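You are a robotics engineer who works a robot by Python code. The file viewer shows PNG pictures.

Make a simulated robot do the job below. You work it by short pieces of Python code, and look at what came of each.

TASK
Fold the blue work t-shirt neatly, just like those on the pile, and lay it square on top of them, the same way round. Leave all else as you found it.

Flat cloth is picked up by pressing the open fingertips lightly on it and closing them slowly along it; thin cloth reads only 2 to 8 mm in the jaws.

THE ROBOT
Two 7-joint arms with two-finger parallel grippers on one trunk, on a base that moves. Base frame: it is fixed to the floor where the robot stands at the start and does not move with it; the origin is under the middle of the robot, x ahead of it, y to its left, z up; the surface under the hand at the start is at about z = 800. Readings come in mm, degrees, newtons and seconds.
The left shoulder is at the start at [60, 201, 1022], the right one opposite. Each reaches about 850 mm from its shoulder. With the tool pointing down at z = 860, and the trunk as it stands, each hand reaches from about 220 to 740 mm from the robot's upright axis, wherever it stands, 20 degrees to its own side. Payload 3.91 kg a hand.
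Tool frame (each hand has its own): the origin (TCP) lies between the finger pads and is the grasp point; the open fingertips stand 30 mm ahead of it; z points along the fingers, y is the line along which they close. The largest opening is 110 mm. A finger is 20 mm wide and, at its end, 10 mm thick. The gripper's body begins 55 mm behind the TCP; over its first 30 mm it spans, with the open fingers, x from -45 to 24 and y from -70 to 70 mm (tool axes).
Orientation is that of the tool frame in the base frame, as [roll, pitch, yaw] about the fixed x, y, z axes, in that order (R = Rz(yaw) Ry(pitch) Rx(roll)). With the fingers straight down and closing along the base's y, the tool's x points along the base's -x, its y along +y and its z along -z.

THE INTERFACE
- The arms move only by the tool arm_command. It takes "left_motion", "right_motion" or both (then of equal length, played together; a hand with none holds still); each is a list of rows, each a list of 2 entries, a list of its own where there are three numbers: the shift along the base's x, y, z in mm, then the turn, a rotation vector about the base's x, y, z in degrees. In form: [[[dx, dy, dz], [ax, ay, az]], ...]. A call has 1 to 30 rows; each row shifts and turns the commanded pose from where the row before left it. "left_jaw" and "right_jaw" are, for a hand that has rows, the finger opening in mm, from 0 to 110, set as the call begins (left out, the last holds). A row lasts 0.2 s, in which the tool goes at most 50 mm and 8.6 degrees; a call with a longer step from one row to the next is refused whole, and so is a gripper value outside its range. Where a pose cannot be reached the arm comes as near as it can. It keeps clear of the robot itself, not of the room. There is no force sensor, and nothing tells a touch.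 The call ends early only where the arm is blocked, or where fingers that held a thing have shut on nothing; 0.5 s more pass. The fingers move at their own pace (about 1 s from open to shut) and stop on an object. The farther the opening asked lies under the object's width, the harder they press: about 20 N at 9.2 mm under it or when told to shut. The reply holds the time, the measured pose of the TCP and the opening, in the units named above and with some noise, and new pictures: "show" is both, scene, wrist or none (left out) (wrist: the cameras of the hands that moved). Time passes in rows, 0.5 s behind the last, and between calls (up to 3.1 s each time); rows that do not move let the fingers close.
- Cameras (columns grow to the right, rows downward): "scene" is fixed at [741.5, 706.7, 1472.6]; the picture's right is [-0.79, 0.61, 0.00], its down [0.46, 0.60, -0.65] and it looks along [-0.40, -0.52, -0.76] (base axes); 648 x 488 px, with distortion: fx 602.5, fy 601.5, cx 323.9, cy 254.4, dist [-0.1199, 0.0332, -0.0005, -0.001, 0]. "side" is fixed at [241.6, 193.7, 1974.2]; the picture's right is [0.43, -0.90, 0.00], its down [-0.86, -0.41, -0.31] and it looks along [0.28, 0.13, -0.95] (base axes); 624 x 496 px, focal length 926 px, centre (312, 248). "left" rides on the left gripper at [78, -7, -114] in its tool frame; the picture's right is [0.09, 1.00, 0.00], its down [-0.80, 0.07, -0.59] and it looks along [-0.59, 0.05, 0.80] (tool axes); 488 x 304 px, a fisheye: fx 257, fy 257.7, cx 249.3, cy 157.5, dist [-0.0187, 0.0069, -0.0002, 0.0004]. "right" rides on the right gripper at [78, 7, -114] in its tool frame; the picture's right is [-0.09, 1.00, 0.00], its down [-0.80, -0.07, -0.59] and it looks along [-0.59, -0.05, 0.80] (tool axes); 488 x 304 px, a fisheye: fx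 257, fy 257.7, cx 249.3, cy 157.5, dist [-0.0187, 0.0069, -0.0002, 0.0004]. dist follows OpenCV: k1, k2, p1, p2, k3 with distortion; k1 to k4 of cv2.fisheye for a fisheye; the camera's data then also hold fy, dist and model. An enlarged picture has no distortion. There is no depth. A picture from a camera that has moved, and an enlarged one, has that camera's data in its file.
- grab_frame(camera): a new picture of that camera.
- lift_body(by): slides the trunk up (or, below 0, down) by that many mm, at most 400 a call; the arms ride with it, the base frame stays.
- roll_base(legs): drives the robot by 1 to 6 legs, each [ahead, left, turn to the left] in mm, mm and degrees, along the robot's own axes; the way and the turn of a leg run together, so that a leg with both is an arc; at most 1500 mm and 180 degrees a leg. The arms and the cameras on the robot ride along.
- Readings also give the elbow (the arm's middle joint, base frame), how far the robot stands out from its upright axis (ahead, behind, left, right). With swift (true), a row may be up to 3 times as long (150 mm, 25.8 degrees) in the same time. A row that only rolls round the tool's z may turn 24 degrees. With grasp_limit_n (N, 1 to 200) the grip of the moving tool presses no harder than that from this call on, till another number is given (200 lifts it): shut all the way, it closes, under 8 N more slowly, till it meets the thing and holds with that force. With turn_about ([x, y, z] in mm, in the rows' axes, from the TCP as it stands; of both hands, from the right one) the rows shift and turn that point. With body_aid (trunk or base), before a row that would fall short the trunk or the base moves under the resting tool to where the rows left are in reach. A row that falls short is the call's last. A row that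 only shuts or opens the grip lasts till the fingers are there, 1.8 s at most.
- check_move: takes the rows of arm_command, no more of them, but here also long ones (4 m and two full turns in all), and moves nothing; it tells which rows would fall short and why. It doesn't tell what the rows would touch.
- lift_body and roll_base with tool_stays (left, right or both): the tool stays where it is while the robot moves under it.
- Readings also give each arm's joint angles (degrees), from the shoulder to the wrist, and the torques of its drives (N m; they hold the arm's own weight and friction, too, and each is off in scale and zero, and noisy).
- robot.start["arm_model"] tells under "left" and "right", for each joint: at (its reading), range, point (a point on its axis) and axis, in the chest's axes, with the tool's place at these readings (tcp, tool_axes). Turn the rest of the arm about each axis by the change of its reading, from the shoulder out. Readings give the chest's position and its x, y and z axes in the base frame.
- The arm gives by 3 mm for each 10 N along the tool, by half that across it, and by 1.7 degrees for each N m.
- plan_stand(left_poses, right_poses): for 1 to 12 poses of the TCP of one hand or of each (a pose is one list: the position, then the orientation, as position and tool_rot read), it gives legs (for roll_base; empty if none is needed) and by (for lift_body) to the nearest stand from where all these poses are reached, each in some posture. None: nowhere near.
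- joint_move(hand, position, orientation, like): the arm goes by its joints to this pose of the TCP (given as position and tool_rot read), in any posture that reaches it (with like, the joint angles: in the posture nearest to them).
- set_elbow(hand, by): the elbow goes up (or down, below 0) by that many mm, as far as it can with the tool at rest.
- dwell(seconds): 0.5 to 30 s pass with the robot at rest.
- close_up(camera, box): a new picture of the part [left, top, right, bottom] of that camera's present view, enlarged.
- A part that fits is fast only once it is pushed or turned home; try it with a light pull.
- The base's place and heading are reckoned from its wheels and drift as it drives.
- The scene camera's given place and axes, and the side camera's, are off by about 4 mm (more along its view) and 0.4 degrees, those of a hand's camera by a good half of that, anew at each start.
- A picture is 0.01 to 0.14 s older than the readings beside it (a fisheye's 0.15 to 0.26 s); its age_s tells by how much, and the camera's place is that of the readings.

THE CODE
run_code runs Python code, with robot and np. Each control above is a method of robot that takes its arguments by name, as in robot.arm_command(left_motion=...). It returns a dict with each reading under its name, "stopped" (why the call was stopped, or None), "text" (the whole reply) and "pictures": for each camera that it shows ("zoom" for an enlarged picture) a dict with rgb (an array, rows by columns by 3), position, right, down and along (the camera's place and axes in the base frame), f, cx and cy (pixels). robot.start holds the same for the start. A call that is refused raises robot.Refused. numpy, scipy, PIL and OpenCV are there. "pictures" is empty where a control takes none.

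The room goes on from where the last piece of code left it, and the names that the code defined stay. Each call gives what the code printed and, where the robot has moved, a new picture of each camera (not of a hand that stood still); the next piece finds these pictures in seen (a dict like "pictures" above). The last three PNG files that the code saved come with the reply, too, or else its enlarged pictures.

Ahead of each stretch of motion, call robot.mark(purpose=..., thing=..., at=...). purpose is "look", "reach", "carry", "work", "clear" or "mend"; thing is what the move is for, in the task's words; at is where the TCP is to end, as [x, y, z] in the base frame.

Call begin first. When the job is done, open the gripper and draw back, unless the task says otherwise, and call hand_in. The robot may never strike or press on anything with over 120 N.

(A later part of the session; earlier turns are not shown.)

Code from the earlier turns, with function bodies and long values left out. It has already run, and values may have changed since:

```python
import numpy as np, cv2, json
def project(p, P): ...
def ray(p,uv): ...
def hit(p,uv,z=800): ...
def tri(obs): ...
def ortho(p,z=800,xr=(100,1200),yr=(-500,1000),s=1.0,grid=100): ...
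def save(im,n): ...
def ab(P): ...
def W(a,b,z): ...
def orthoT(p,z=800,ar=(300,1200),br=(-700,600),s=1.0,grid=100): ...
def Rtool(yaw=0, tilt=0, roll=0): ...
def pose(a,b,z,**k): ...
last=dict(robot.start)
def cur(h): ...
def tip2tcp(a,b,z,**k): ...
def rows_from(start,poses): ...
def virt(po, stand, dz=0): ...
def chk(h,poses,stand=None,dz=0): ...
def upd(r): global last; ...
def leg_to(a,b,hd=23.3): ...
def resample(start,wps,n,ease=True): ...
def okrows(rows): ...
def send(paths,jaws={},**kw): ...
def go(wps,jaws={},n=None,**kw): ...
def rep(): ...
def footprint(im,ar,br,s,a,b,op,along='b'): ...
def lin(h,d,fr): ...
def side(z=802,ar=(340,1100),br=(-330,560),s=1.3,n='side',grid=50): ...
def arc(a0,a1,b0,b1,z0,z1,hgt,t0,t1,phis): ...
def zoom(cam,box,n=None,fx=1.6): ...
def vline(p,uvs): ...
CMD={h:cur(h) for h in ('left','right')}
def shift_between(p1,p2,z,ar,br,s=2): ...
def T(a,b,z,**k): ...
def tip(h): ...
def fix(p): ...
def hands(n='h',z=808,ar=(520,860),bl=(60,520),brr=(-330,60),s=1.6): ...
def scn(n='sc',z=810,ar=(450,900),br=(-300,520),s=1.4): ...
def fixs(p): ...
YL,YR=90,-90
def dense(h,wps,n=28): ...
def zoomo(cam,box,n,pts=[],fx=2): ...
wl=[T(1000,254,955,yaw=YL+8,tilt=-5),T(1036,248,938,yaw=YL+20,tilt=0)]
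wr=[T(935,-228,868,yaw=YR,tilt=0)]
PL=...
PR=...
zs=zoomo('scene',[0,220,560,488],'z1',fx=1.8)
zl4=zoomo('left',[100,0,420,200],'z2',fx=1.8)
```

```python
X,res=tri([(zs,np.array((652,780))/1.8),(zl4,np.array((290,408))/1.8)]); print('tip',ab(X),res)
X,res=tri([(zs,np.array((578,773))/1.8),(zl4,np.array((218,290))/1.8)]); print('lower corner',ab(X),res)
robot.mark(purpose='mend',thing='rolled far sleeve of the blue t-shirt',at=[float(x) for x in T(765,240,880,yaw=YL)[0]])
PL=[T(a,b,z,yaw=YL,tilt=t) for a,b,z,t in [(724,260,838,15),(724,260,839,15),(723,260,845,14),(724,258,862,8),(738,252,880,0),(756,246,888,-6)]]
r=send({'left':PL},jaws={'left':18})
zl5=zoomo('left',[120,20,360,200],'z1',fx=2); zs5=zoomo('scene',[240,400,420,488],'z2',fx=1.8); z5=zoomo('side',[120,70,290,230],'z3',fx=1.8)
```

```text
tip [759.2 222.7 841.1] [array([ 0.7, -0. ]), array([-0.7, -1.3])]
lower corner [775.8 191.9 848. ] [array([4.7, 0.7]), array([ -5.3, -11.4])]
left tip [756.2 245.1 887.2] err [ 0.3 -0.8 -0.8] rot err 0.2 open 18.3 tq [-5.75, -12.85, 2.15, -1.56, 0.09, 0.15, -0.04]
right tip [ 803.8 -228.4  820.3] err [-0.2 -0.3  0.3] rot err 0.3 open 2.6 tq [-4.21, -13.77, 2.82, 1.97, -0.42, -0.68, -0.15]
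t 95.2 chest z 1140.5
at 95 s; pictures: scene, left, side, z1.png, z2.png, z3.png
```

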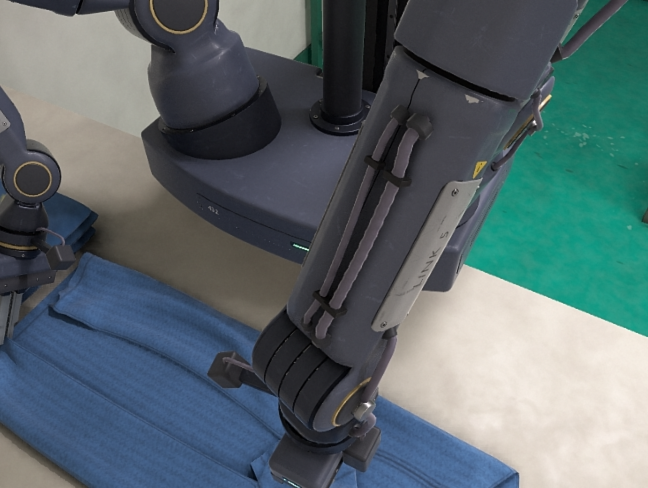

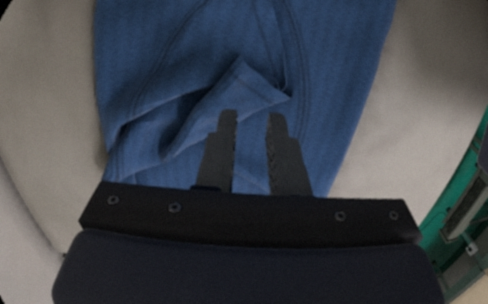

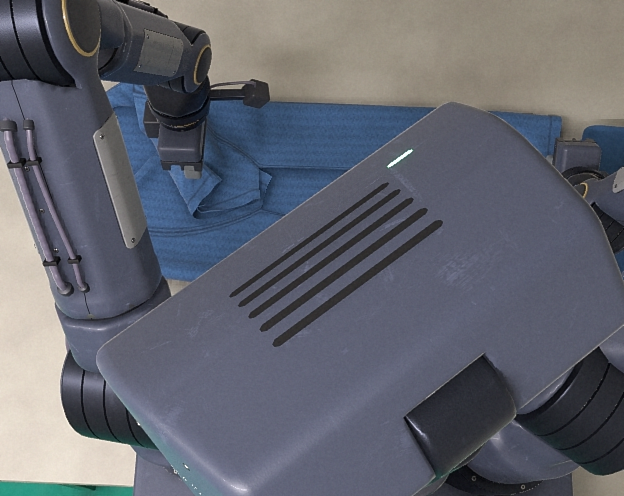

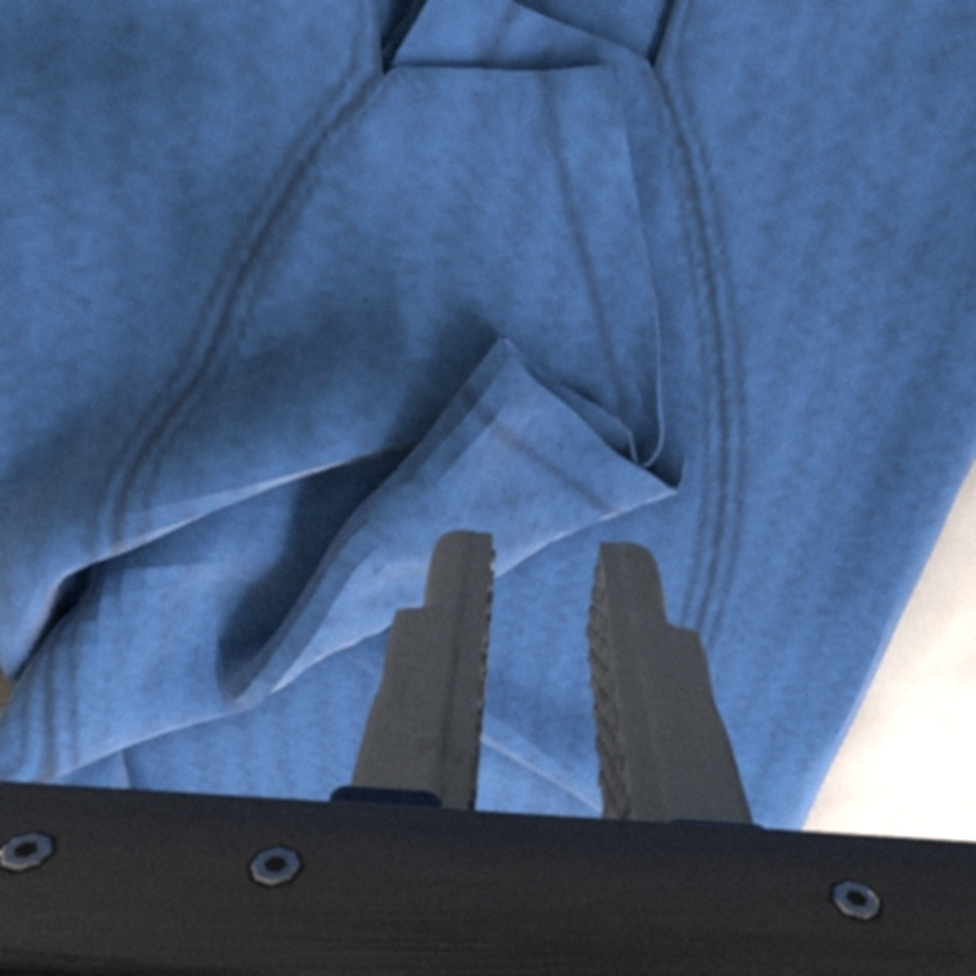

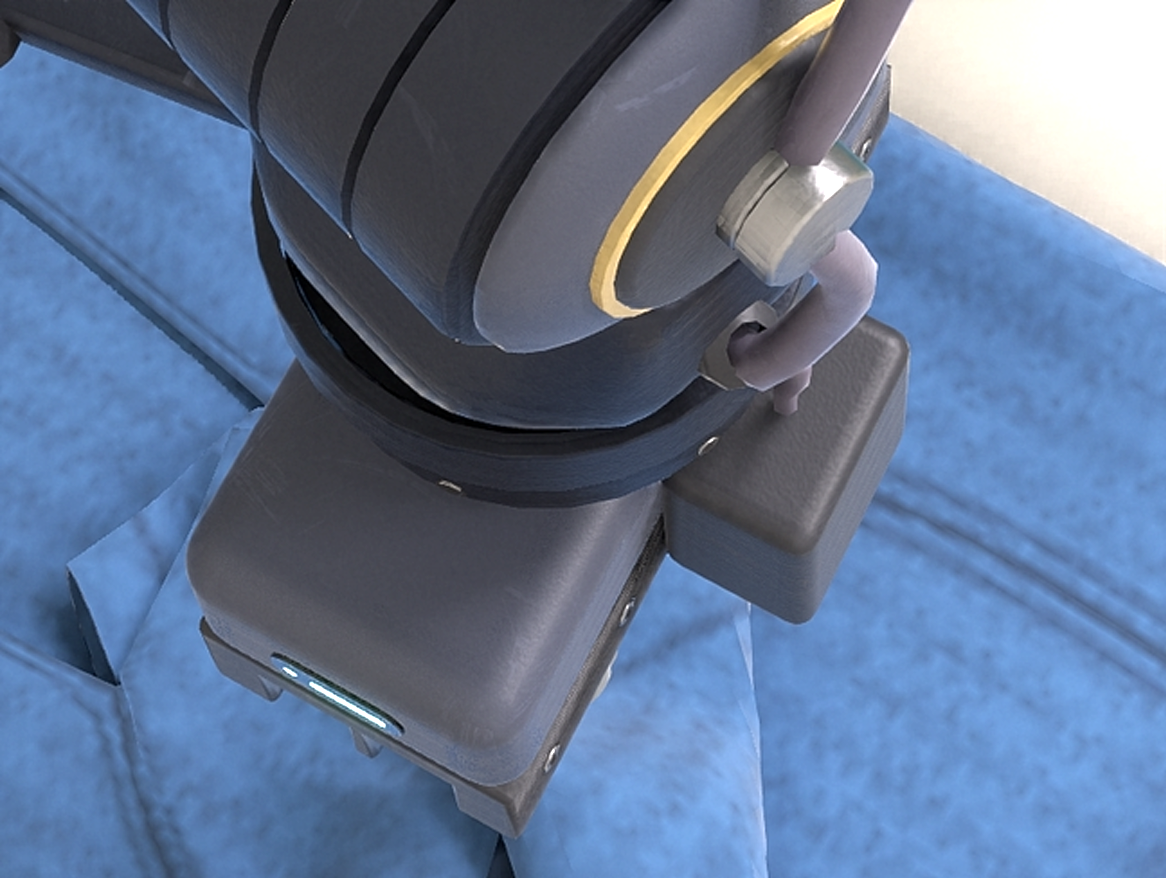

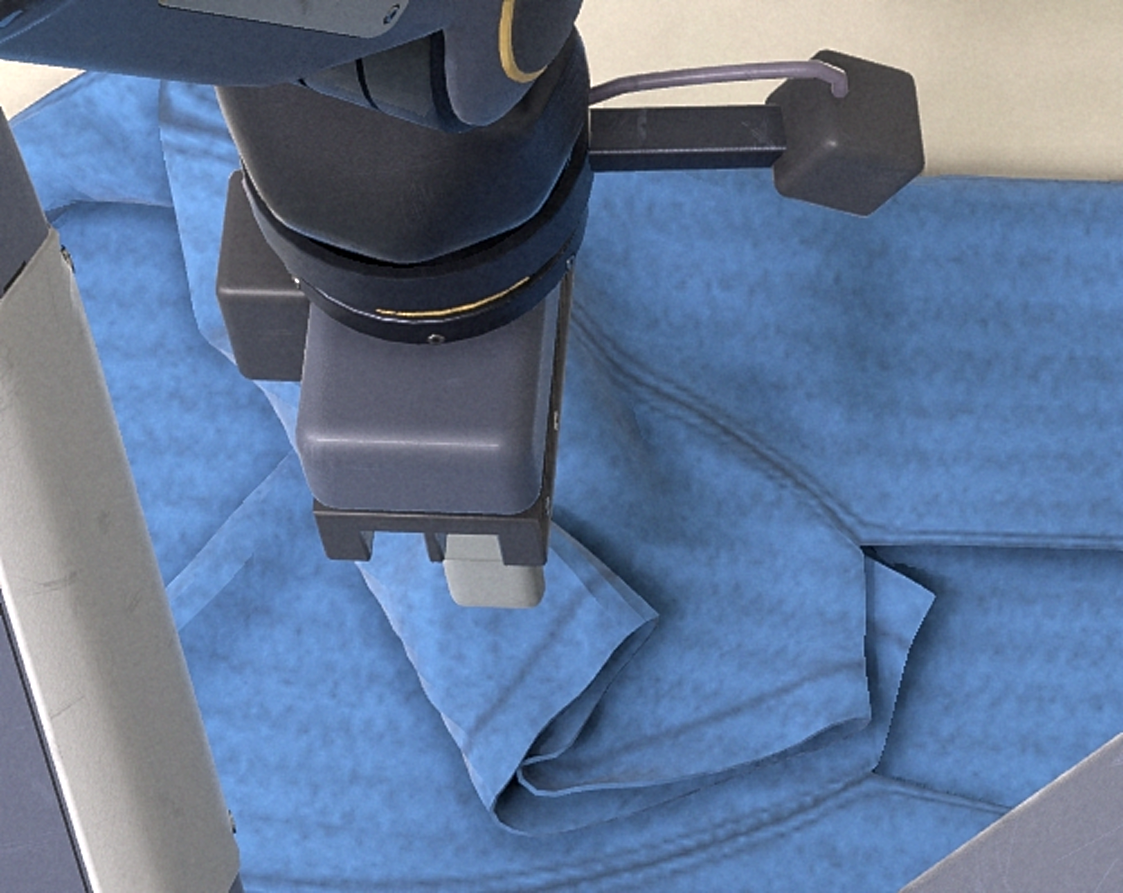

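```python
X,res=tri([(z5,np.array((656,615))/1.8),(zl5,np.array((505,338))/2)]); print('tip',ab(X),res); tp=ab(X)
X,res=tri([(z5,np.array((495,812))/1.8),(zl5,np.array((678,490))/2)]); print('fold',ab(X),res)
X,res=tri([(z5,np.array((868,718))/1.8),(zl5,np.array((612,64))/2)]); print('lower corner',ab(X),res)
X,res=tri([(z5,np.array((865,547))/1.8),(zl5,np.array((388,68))/2)]); print('armpit',ab(X),res)
X,res=tri([(z5,np.array((875,772))/1.8),(zl5,np.array((655,66))/2)]); print('near armpit',ab(X),res)
wl=[T(758,215,880,yaw=45,roll=22),T(758,208,854,yaw=0,roll=48),T(758,234,832,yaw=0,roll=48)]
w2=[T(745,245,880,yaw=25,roll=20),T(755,275,950,yaw=75),T(820,282,1010,yaw=90),T(900,282,1020,yaw=90)]
print(chk('left',dense('left',wl+w2,30)))
```

```text
tip [760.4 219.3 832.2] [array([5.3, 1.8]), array([-1.6,  5.5])]
fold [711.5 255.4 825. ] [array([3.6, 1.7]), array([-1.4,  3.1])]
lower corner [741.  168.2 822.6] [array([ 4.9, -0.5]), array([0. , 6.5])]
armpit [785.  172.2 822.5] [array([ 3.4, -0.5]), array([0.6, 4.7])]
near armpit [730.4 167.1 813.9] [array([ 3.4, -0.4]), array([-0.1,  4.3])]
every row is in reach
at 95 s; pictures: scene, side
```

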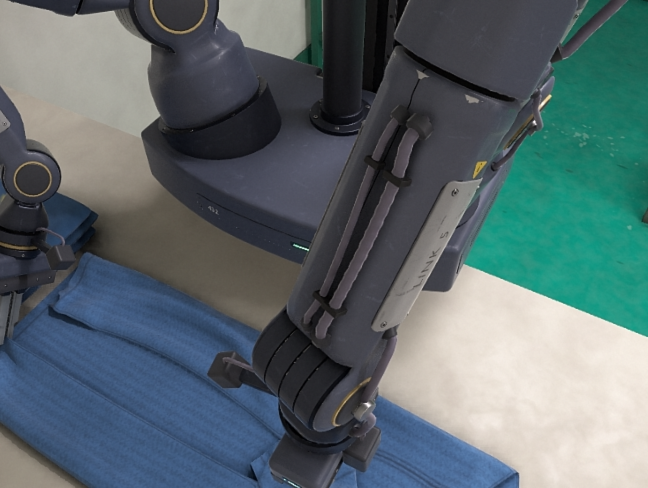

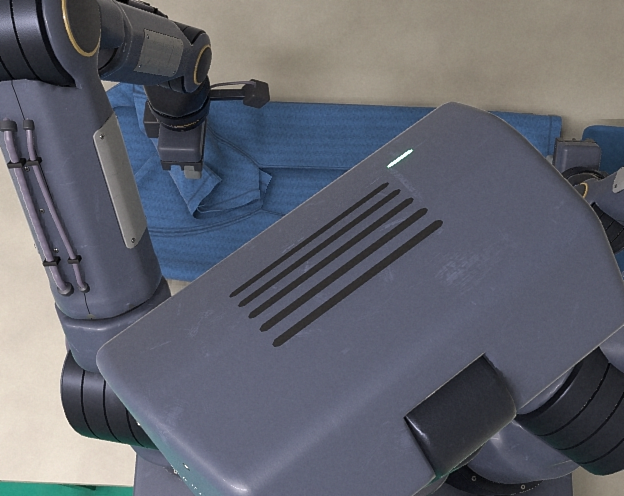

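```python
r=go({'left':[T(758,212,880,yaw=45,roll=24),T(758,203,848,yaw=8,roll=50),T(758,208,833,yaw=0,roll=55)]},jaws={'left':18})
zl6=zoomo('left',[160,30,340,180],'z1',[(760,219,832),(760,219,822)],fx=1.8); zs6=zoomo('scene',[260,400,400,488],'z2',[(760,219,832),(760,219,822)],fx=1.6)
```

```text
left tip [757.9 206.6 831.6] err [-0.1 -1.5 -1.5] rot err 0.3 open 18.3 tq [-6.56, -17.09, 0.78, -0.96, -0.17, 1.28, -0.01]
right tip [ 803.8 -228.9  820.2] err [-0.2 -0.8  0.2] rot err 0.1 open 2.6 tq [-4.13, -12.98, 2.71, 2.13, -0.41, -0.72, -0.19]
t 98.7 chest z 1139.9
at 99 s; pictures: scene, left, side, z1.png, z2.png
```

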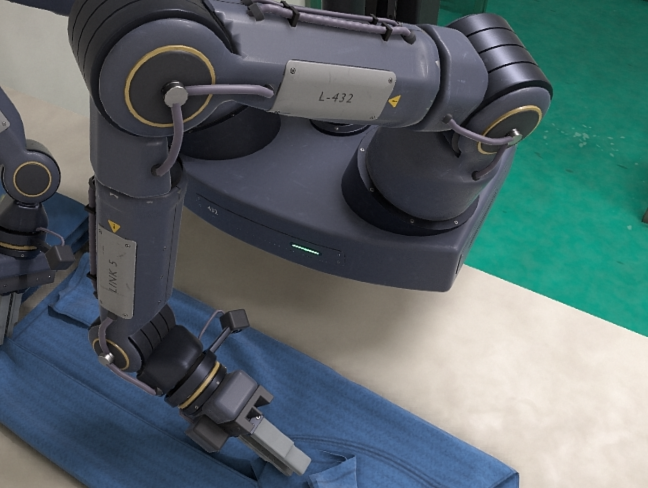

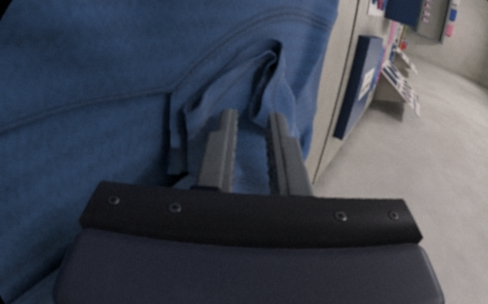

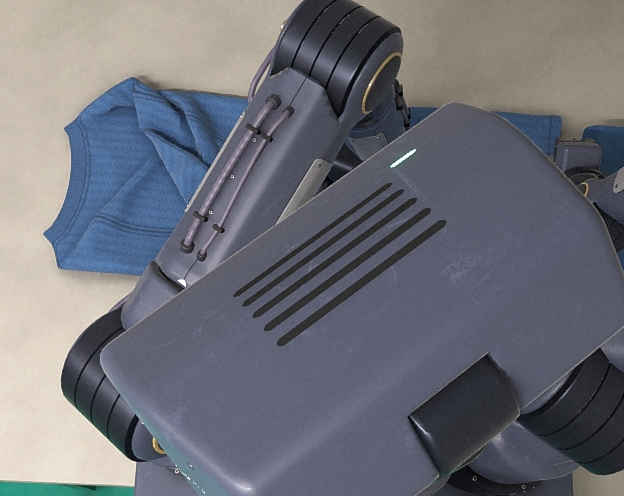

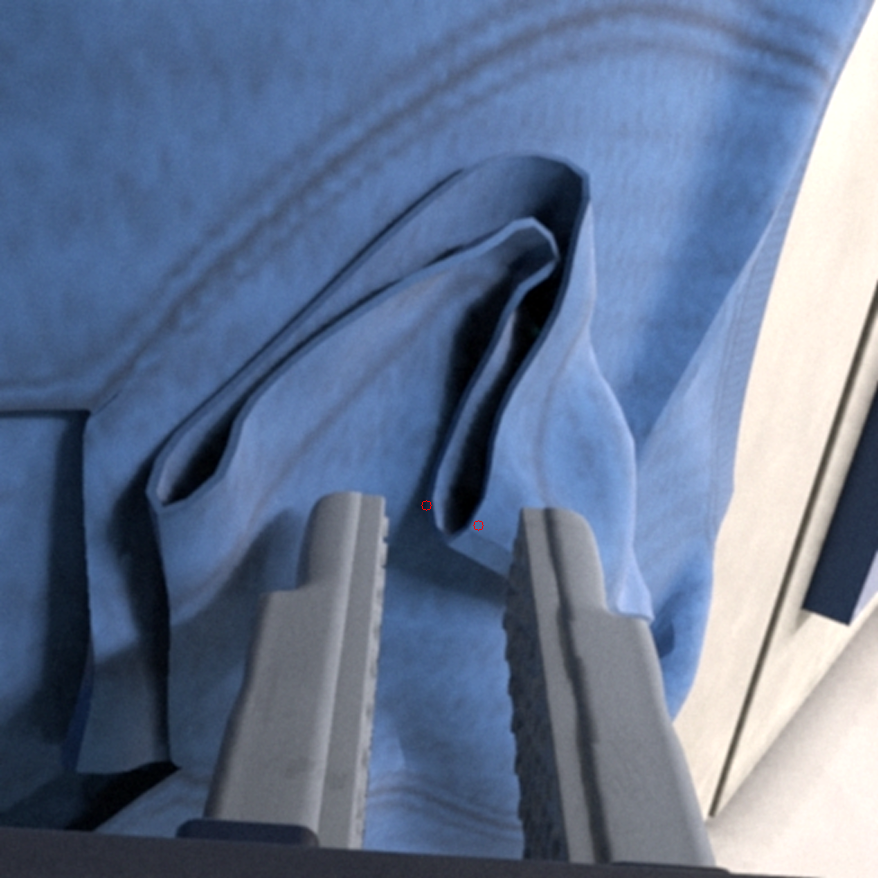

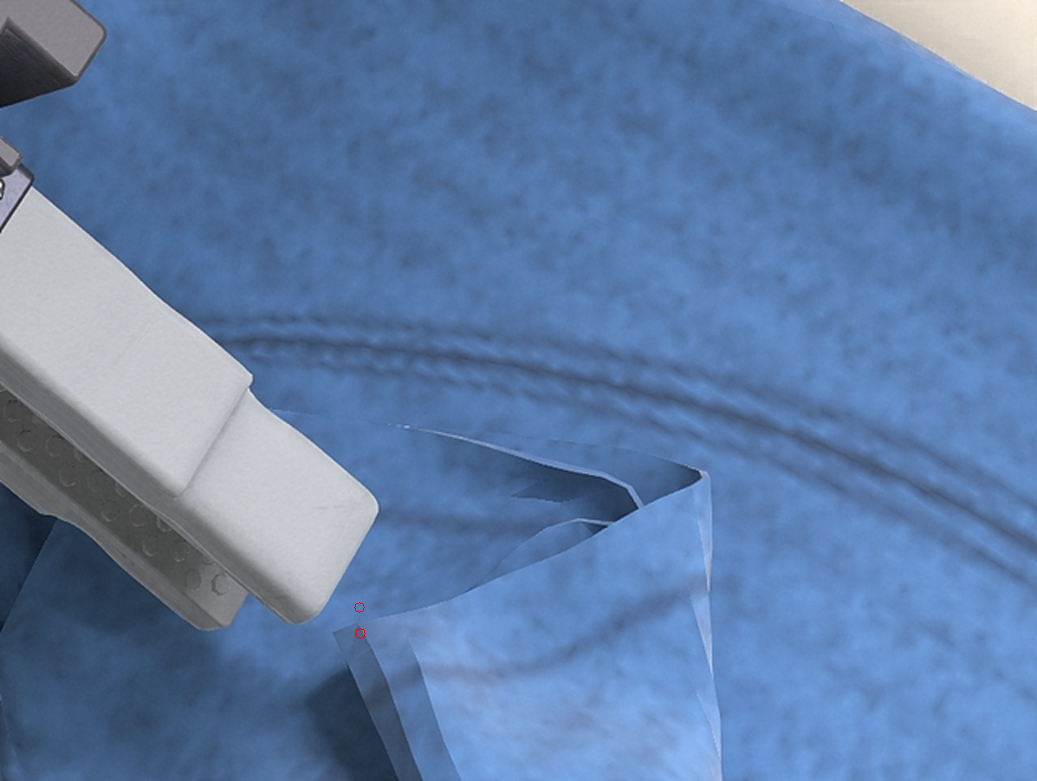

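```python
r=go({'left':[T(759,222,830,yaw=0,roll=55),T(759,233,829,yaw=0,roll=55)]},n=2)
r=send({'left':lin('left',(0,0,0),[0,0,0])},jaws={'left':0},grasp_limit_n=20)
zl6=zoomo('left',[160,30,340,180],'z1',fx=1.6)
if 1.5<last['left_opening']<9:
    w2=[T(750,246,868,yaw=20,roll=30),T(752,268,925,yaw=60,roll=8),T(775,280,985,yaw=88),T(830,282,1018,yaw=92),T(900,282,1026,yaw=92)]
    w3=[T(812,-228,838,yaw=YR,tilt=32)]
    r=go({'left':w2,'right':w3})
    p=side(ar=(540,1100),z=804); zl4=zoomo('left',[140,20,400,200],'z2',fx=1.8)
```

```text
left tip [758.6 231.8 827.9] err [-0.5 -1.2 -1.1] rot err 0.2 open 18.3 tq [-7.21, -17.24, 0.53, -0.32, -0.12, 1.27, -0.04]
right tip [ 803.8 -228.9  820.2] err [-0.2 -0.8  0.2] rot err 0.1 open 2.6 tq [-4.02, -13.4, 2.91, 2.19, -0.4, -0.69, -0.22]
t 99.4 chest z 1139.9
left tip [759.1 231.3 827.8] err [-0.  -1.7 -1.1] rot err 0.2 open 1.7 tq [-6.5, -16.7, 0.28, -0.64, -0.05, 1.41, -0.09]
right tip [ 803.9 -228.9  820.2] err [-0.1 -0.9  0.2] rot err 0.1 open 2.6 tq [-4.32, -12.93, 2.86, 2.25, -0.36, -0.64, -0.16]
t 100.8 chest z 1139.9
left tip [ 900.   281.4 1024.8] err [ 0.1 -0.6 -1.2] rot err 0.4 open 1.7 tq [-7.5, -15.98, 2.48, -4.08, 0.08, 0.04, -0.03]
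right tip [ 811.9 -228.1  838.3] err [-0.2 -0.1  0.3] rot err 0.2 open 2.6 tq [-3.94, -13.63, 2.54, 1.21, -0.39, -0.66, -0.18]
t 105.1 chest z 1140.4
at 106 s; pictures: scene, right, left, side, z1.png, side.png, z2.png
```

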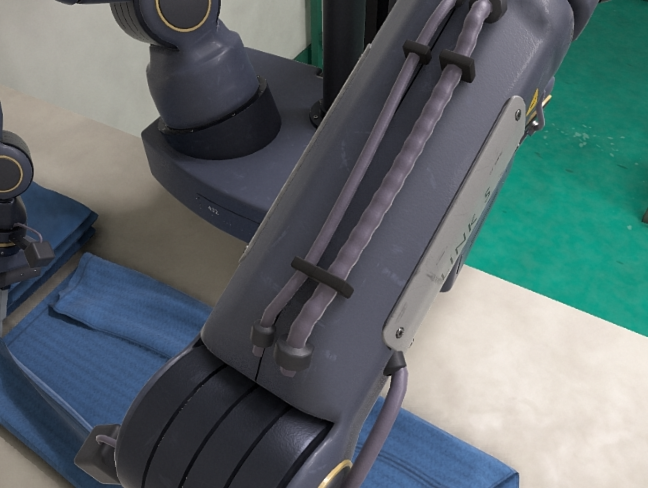

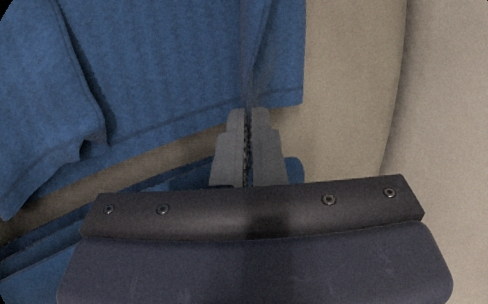

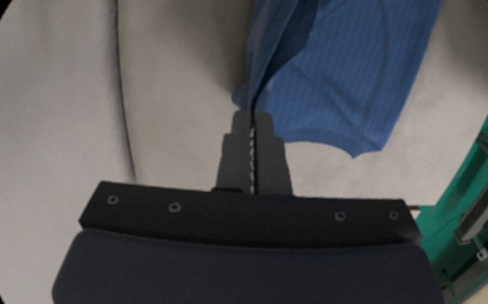

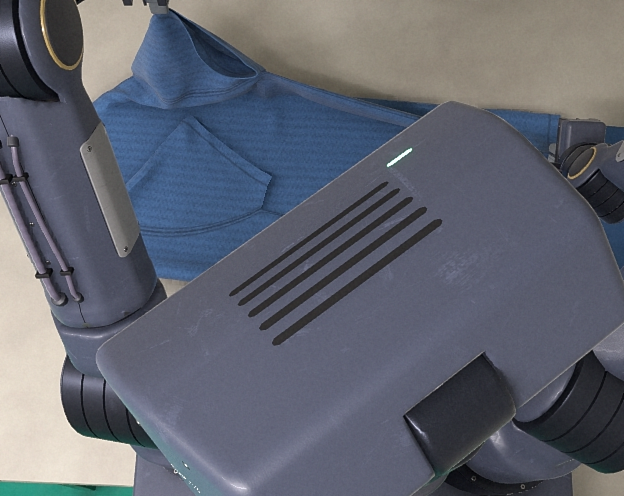

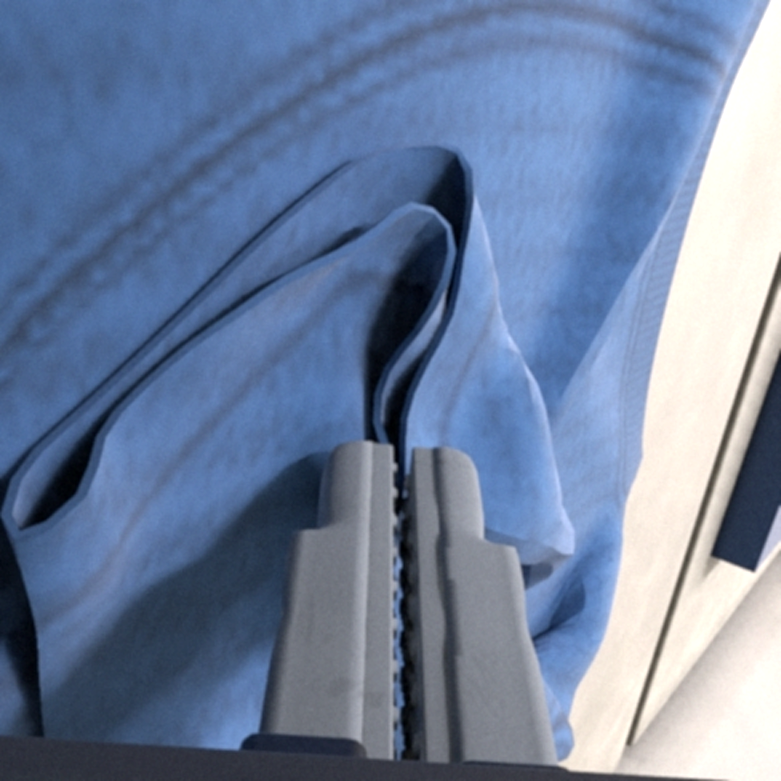

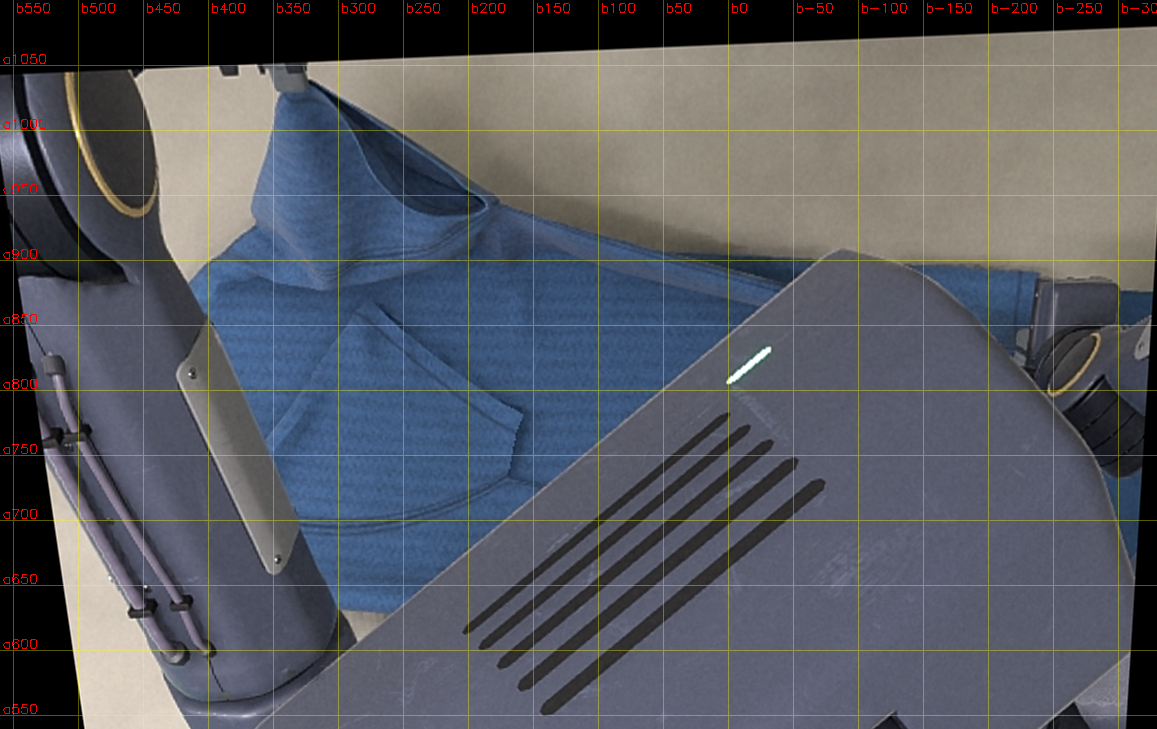

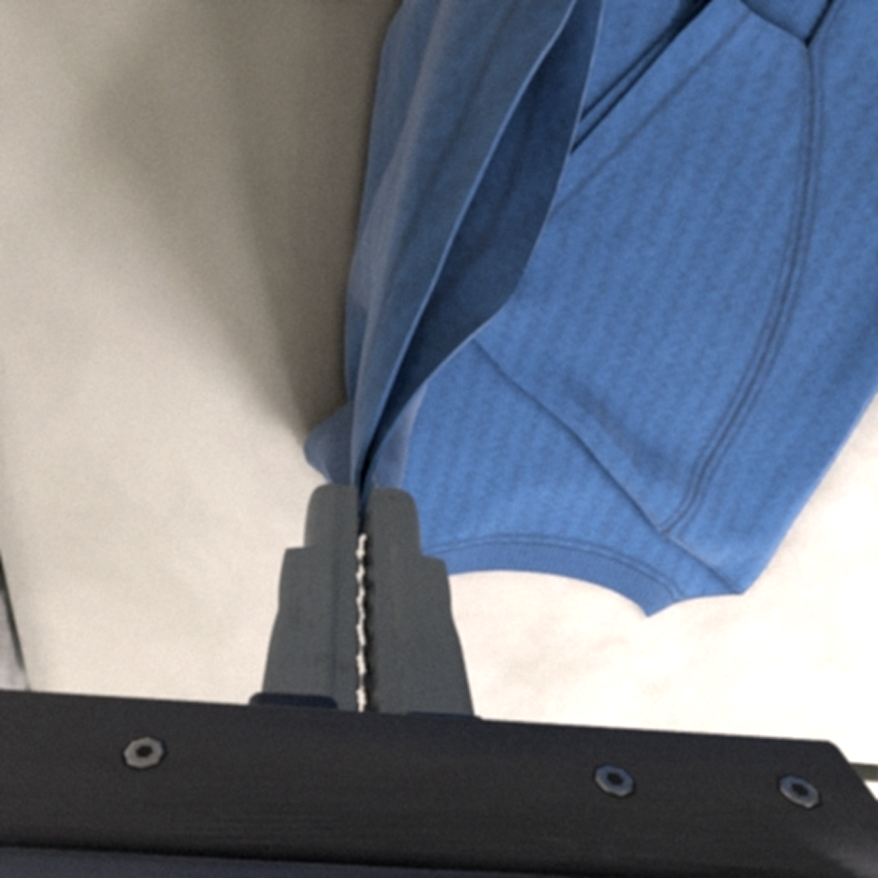

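```python
z5=zoomo('side',[80,0,280,160],'z1',fx=1.8); zl5=zoomo('left',[200,60,320,170],'z2',fx=1.6)
q=fixs(robot.grab_frame(camera='scene')['pictures']['scene']); save(orthoT(q,808,(560,940),(-300,520),1.5,25),'sc')
```

```text
at 106 s; pictures: z1.png, z2.png, sc.png
```

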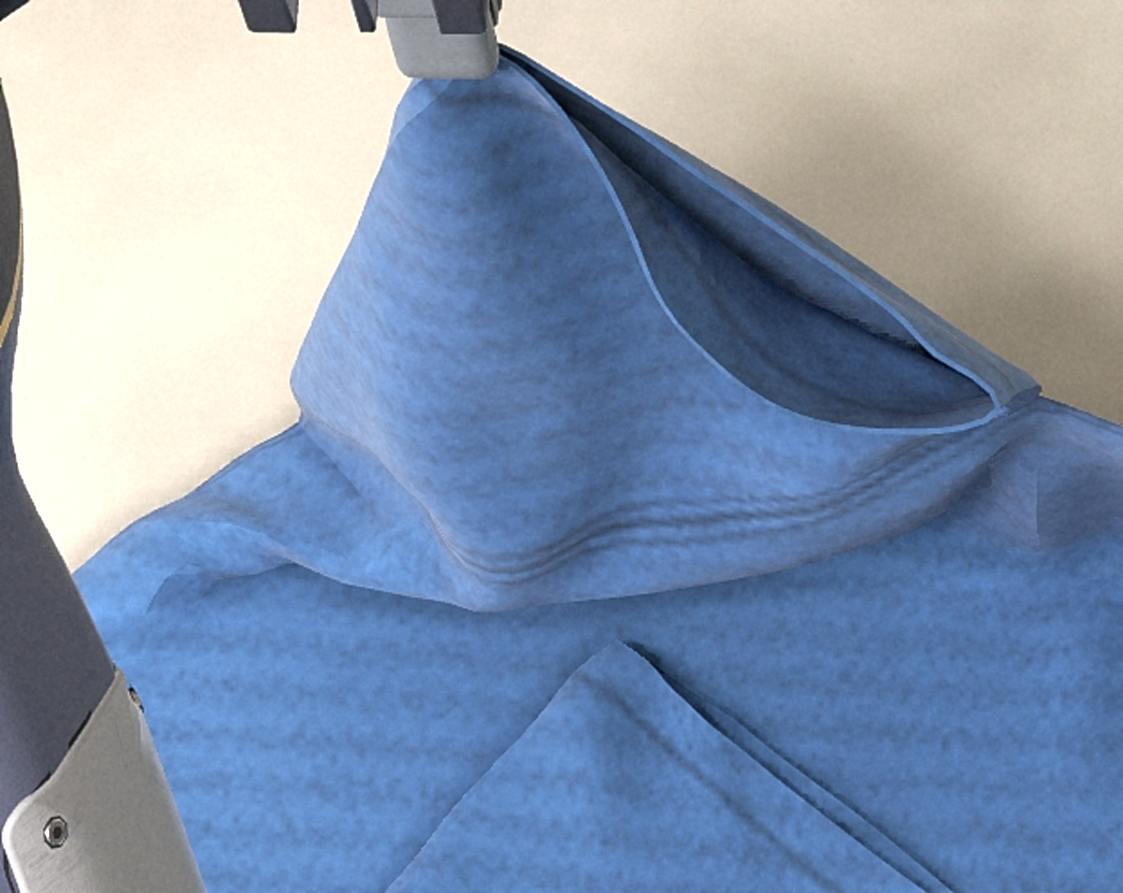

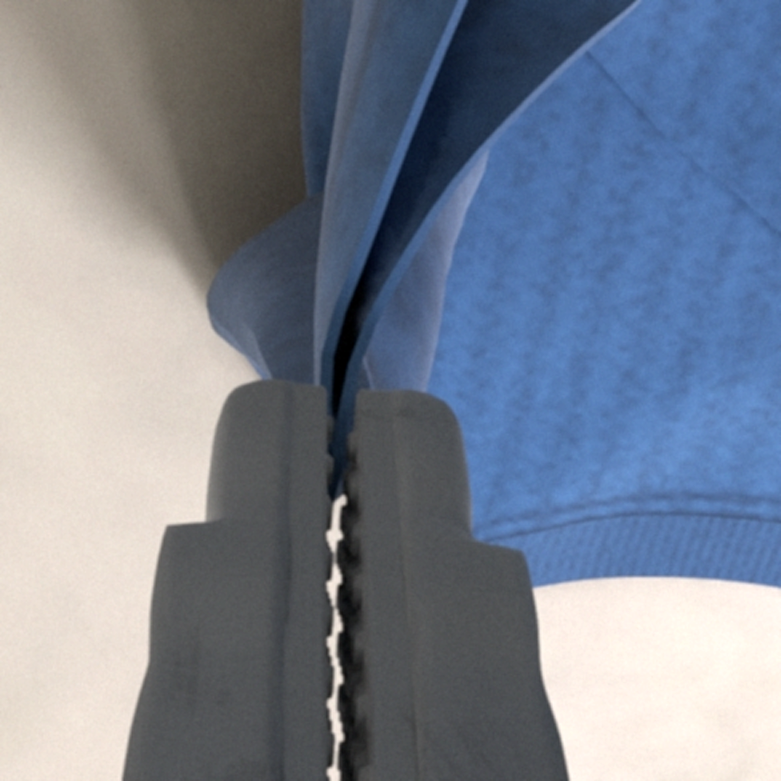

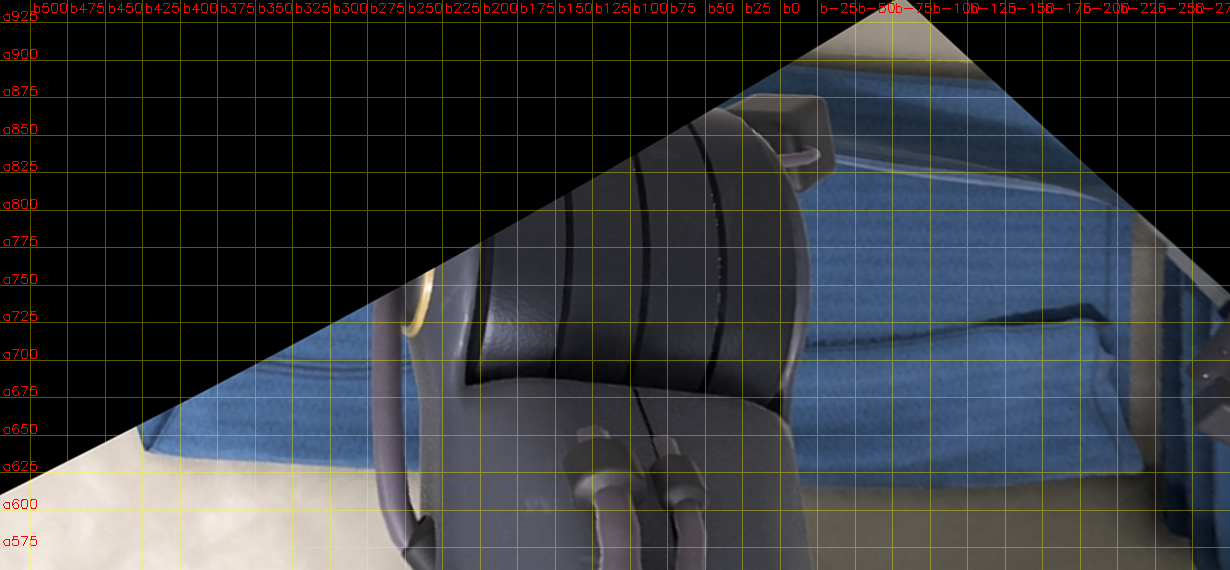

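```python
wl=[T(885,272,1048,yaw=92),T(878,264,1064,yaw=92),T(915,274,1045,yaw=92,tilt=-3),T(962,284,1006,yaw=92,tilt=-6)]
wr=[T(830,-228,856,yaw=YR,tilt=25)]
r=go({'left':wl,'right':wr},n=8)
p=side(ar=(540,1100),z=804); z5=zoomo('side',[80,0,280,160],'z1',fx=1.8); zl5=zoomo('left',[160,20,400,200],'z2',fx=1.8)
```

```text
left tip [ 961.7  283.1 1004.3] err [-0.3 -0.9 -1.7] rot err 0.2 open 1.7 tq [-7.97, -18.62, 2.39, -4.22, 0.2, 0.33, -0.12]
right tip [ 829.9 -228.3  856.4] err [-0.1 -0.2  0.4] rot err 0.3 open 2.6 tq [-4.19, -11.75, 2.29, -0.51, -0.15, -0.53, -0.27]
t 108.5 chest z 1140.4
at 109 s; pictures: scene, right, left, side, side.png, z1.png, z2.png
```

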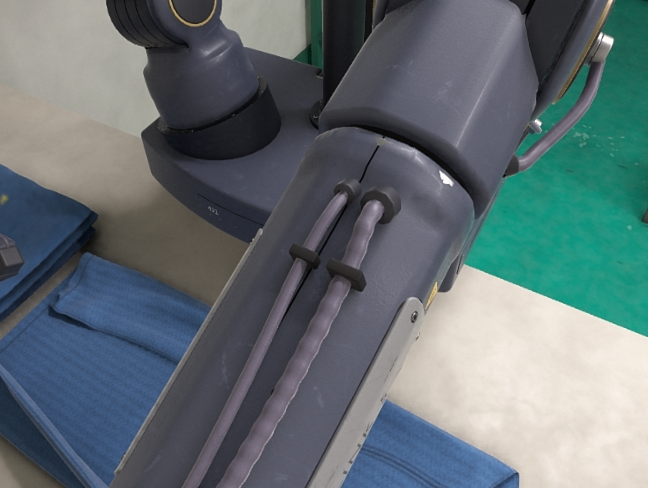

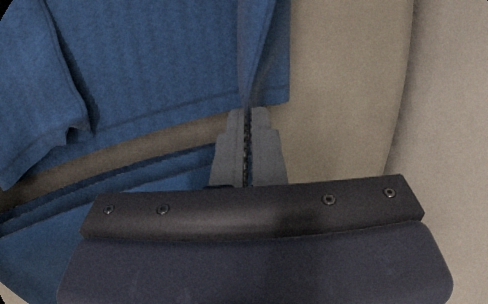

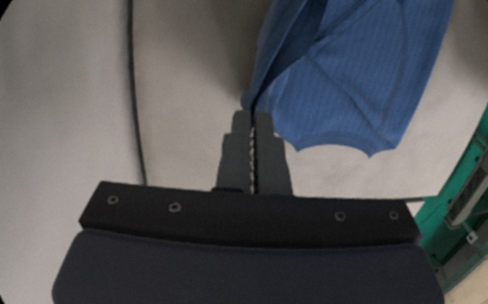

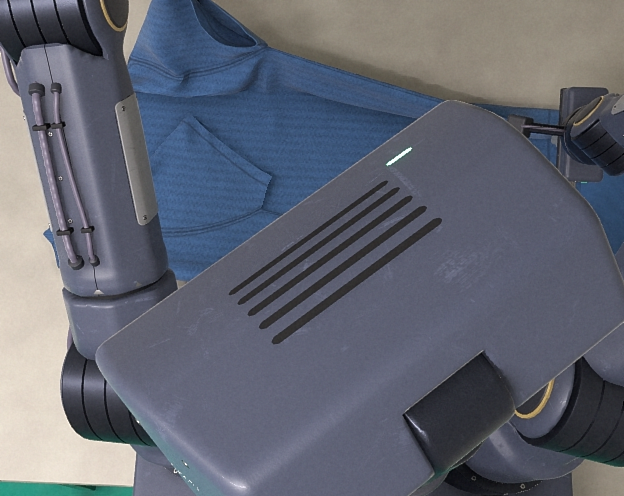

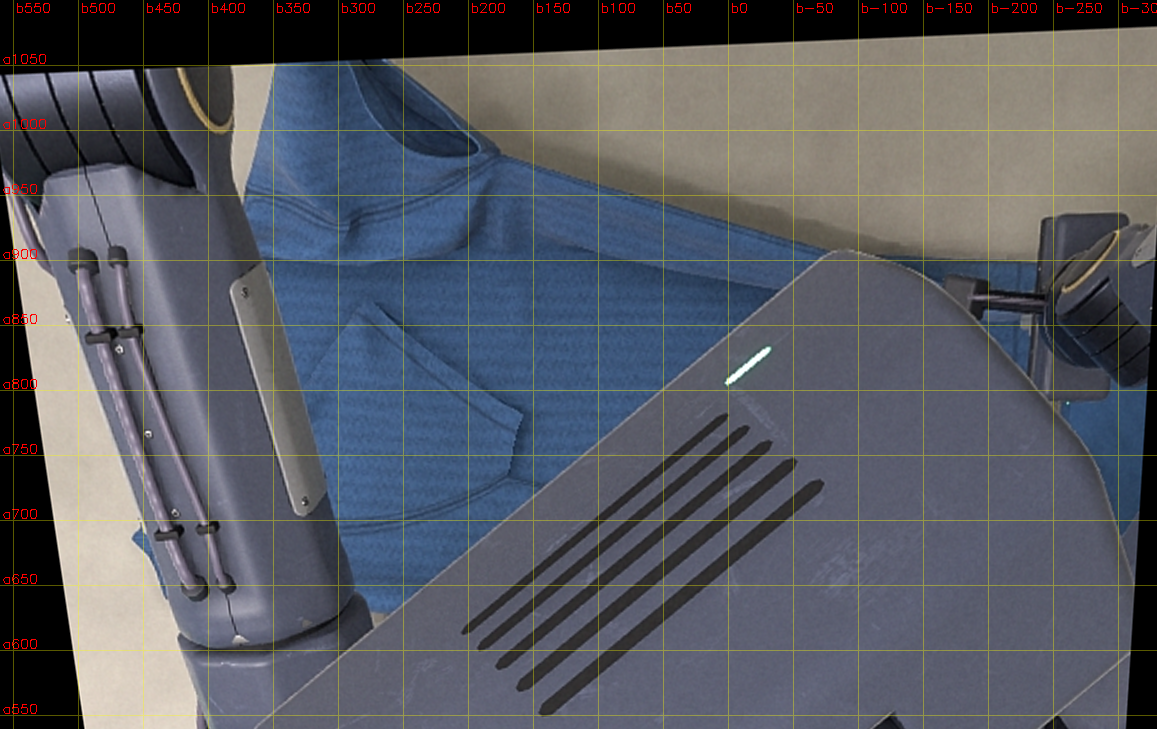

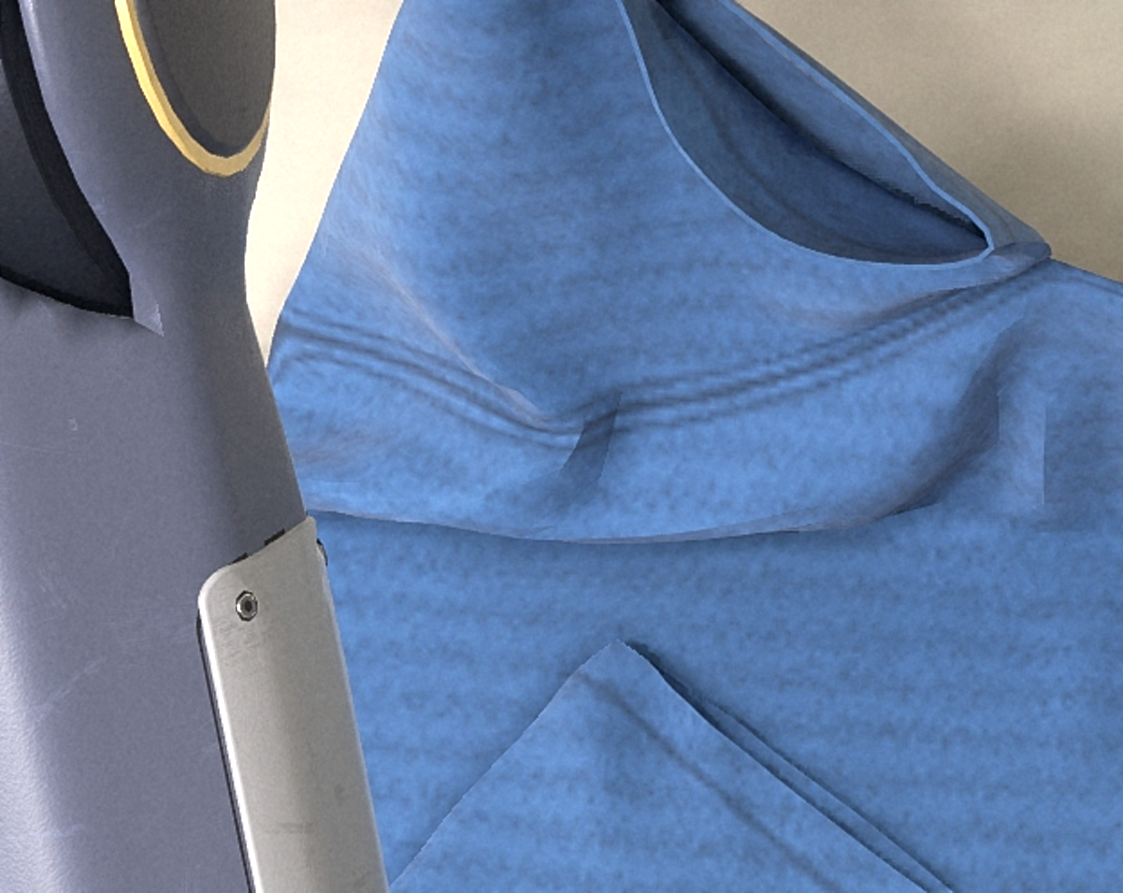

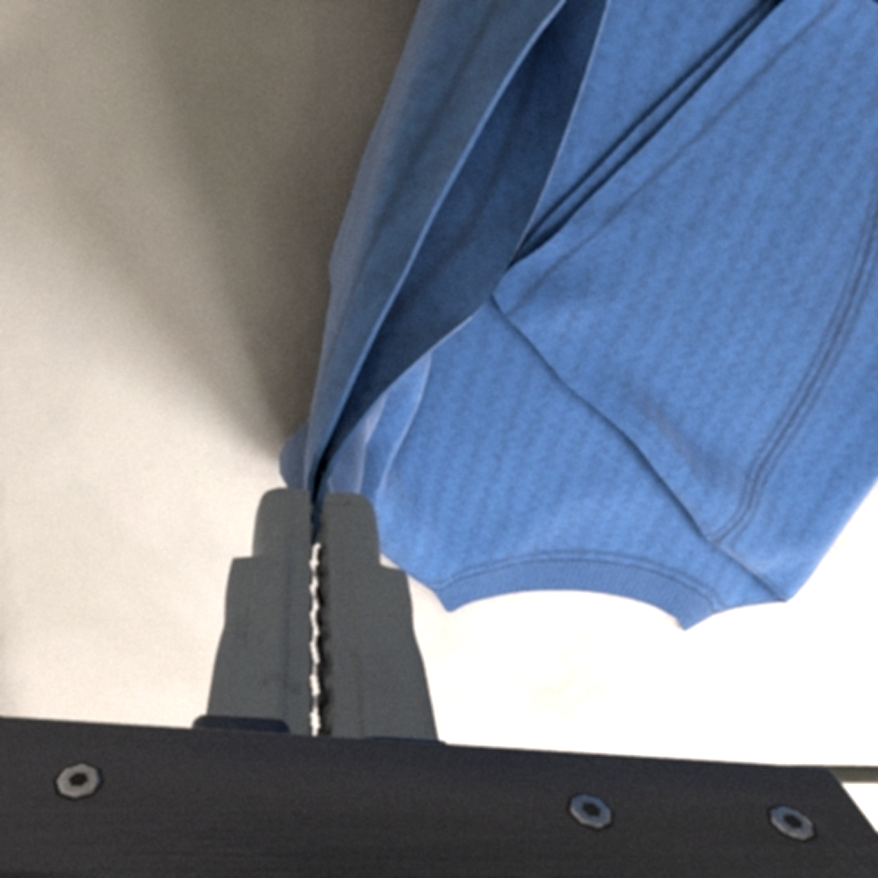

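```python
PL=[T(a,b,z,yaw=92,tilt=t) for a,b,z,t in [(950,285,1008,-4),(922,287,1010,0),(888,289,1001,4),(854,290,979,8),(822,291,950,12),(791,292,921,15),(762,292,893,18),(736,292,868,21),(714,292,846,23),(699,292,831,24),(694,292,825,24)]]
PR=[T(a,-228,z,yaw=YR,tilt=t) for a,z,t in [(830,856,25),(829,855,26),(826,851,28),(819,842,32),(811,831,36),(805,823,38),(802,819,39),(801,817,39),(801,817,39),(801,817,39),(801,817,39)]]
print(robot.check_move(left_motion=rows_from(CMD['left'],PL),right_motion=rows_from(CMD['right'],PR))['text'])
robot.mark(purpose='work',thing='fold the far side and sleeve of the blue t-shirt inward',at=[float(x) for x in PL[-1][0]])
r=send({'left':PL,'right':PR})
p=side(ar=(540,1000),z=808); zs=zoomo('scene',[0,220,560,488],'z1',fx=1.8); zl4=zoomo('left',[60,0,420,200],'z2',fx=1.8)
```

```text
every row is in reach
left tip [693.6 290.9 823.6] err [-0.3 -1.1 -1.4] rot err 0.3 open 1.7 tq [-5.51, -12.1, -0.08, 1.58, 0.1, -0.24, -0.11]
right tip [ 800.9 -228.7  817.4] err [-0.1 -0.6  0.4] rot err 0.3 open 2.6 tq [-3.84, -13.01, 2.64, 1.78, -0.19, -0.81, -0.19]
t 111.7 chest z 1140.7
at 112 s; pictures: scene, right, left, side, side.png, z1.png, z2.png
```

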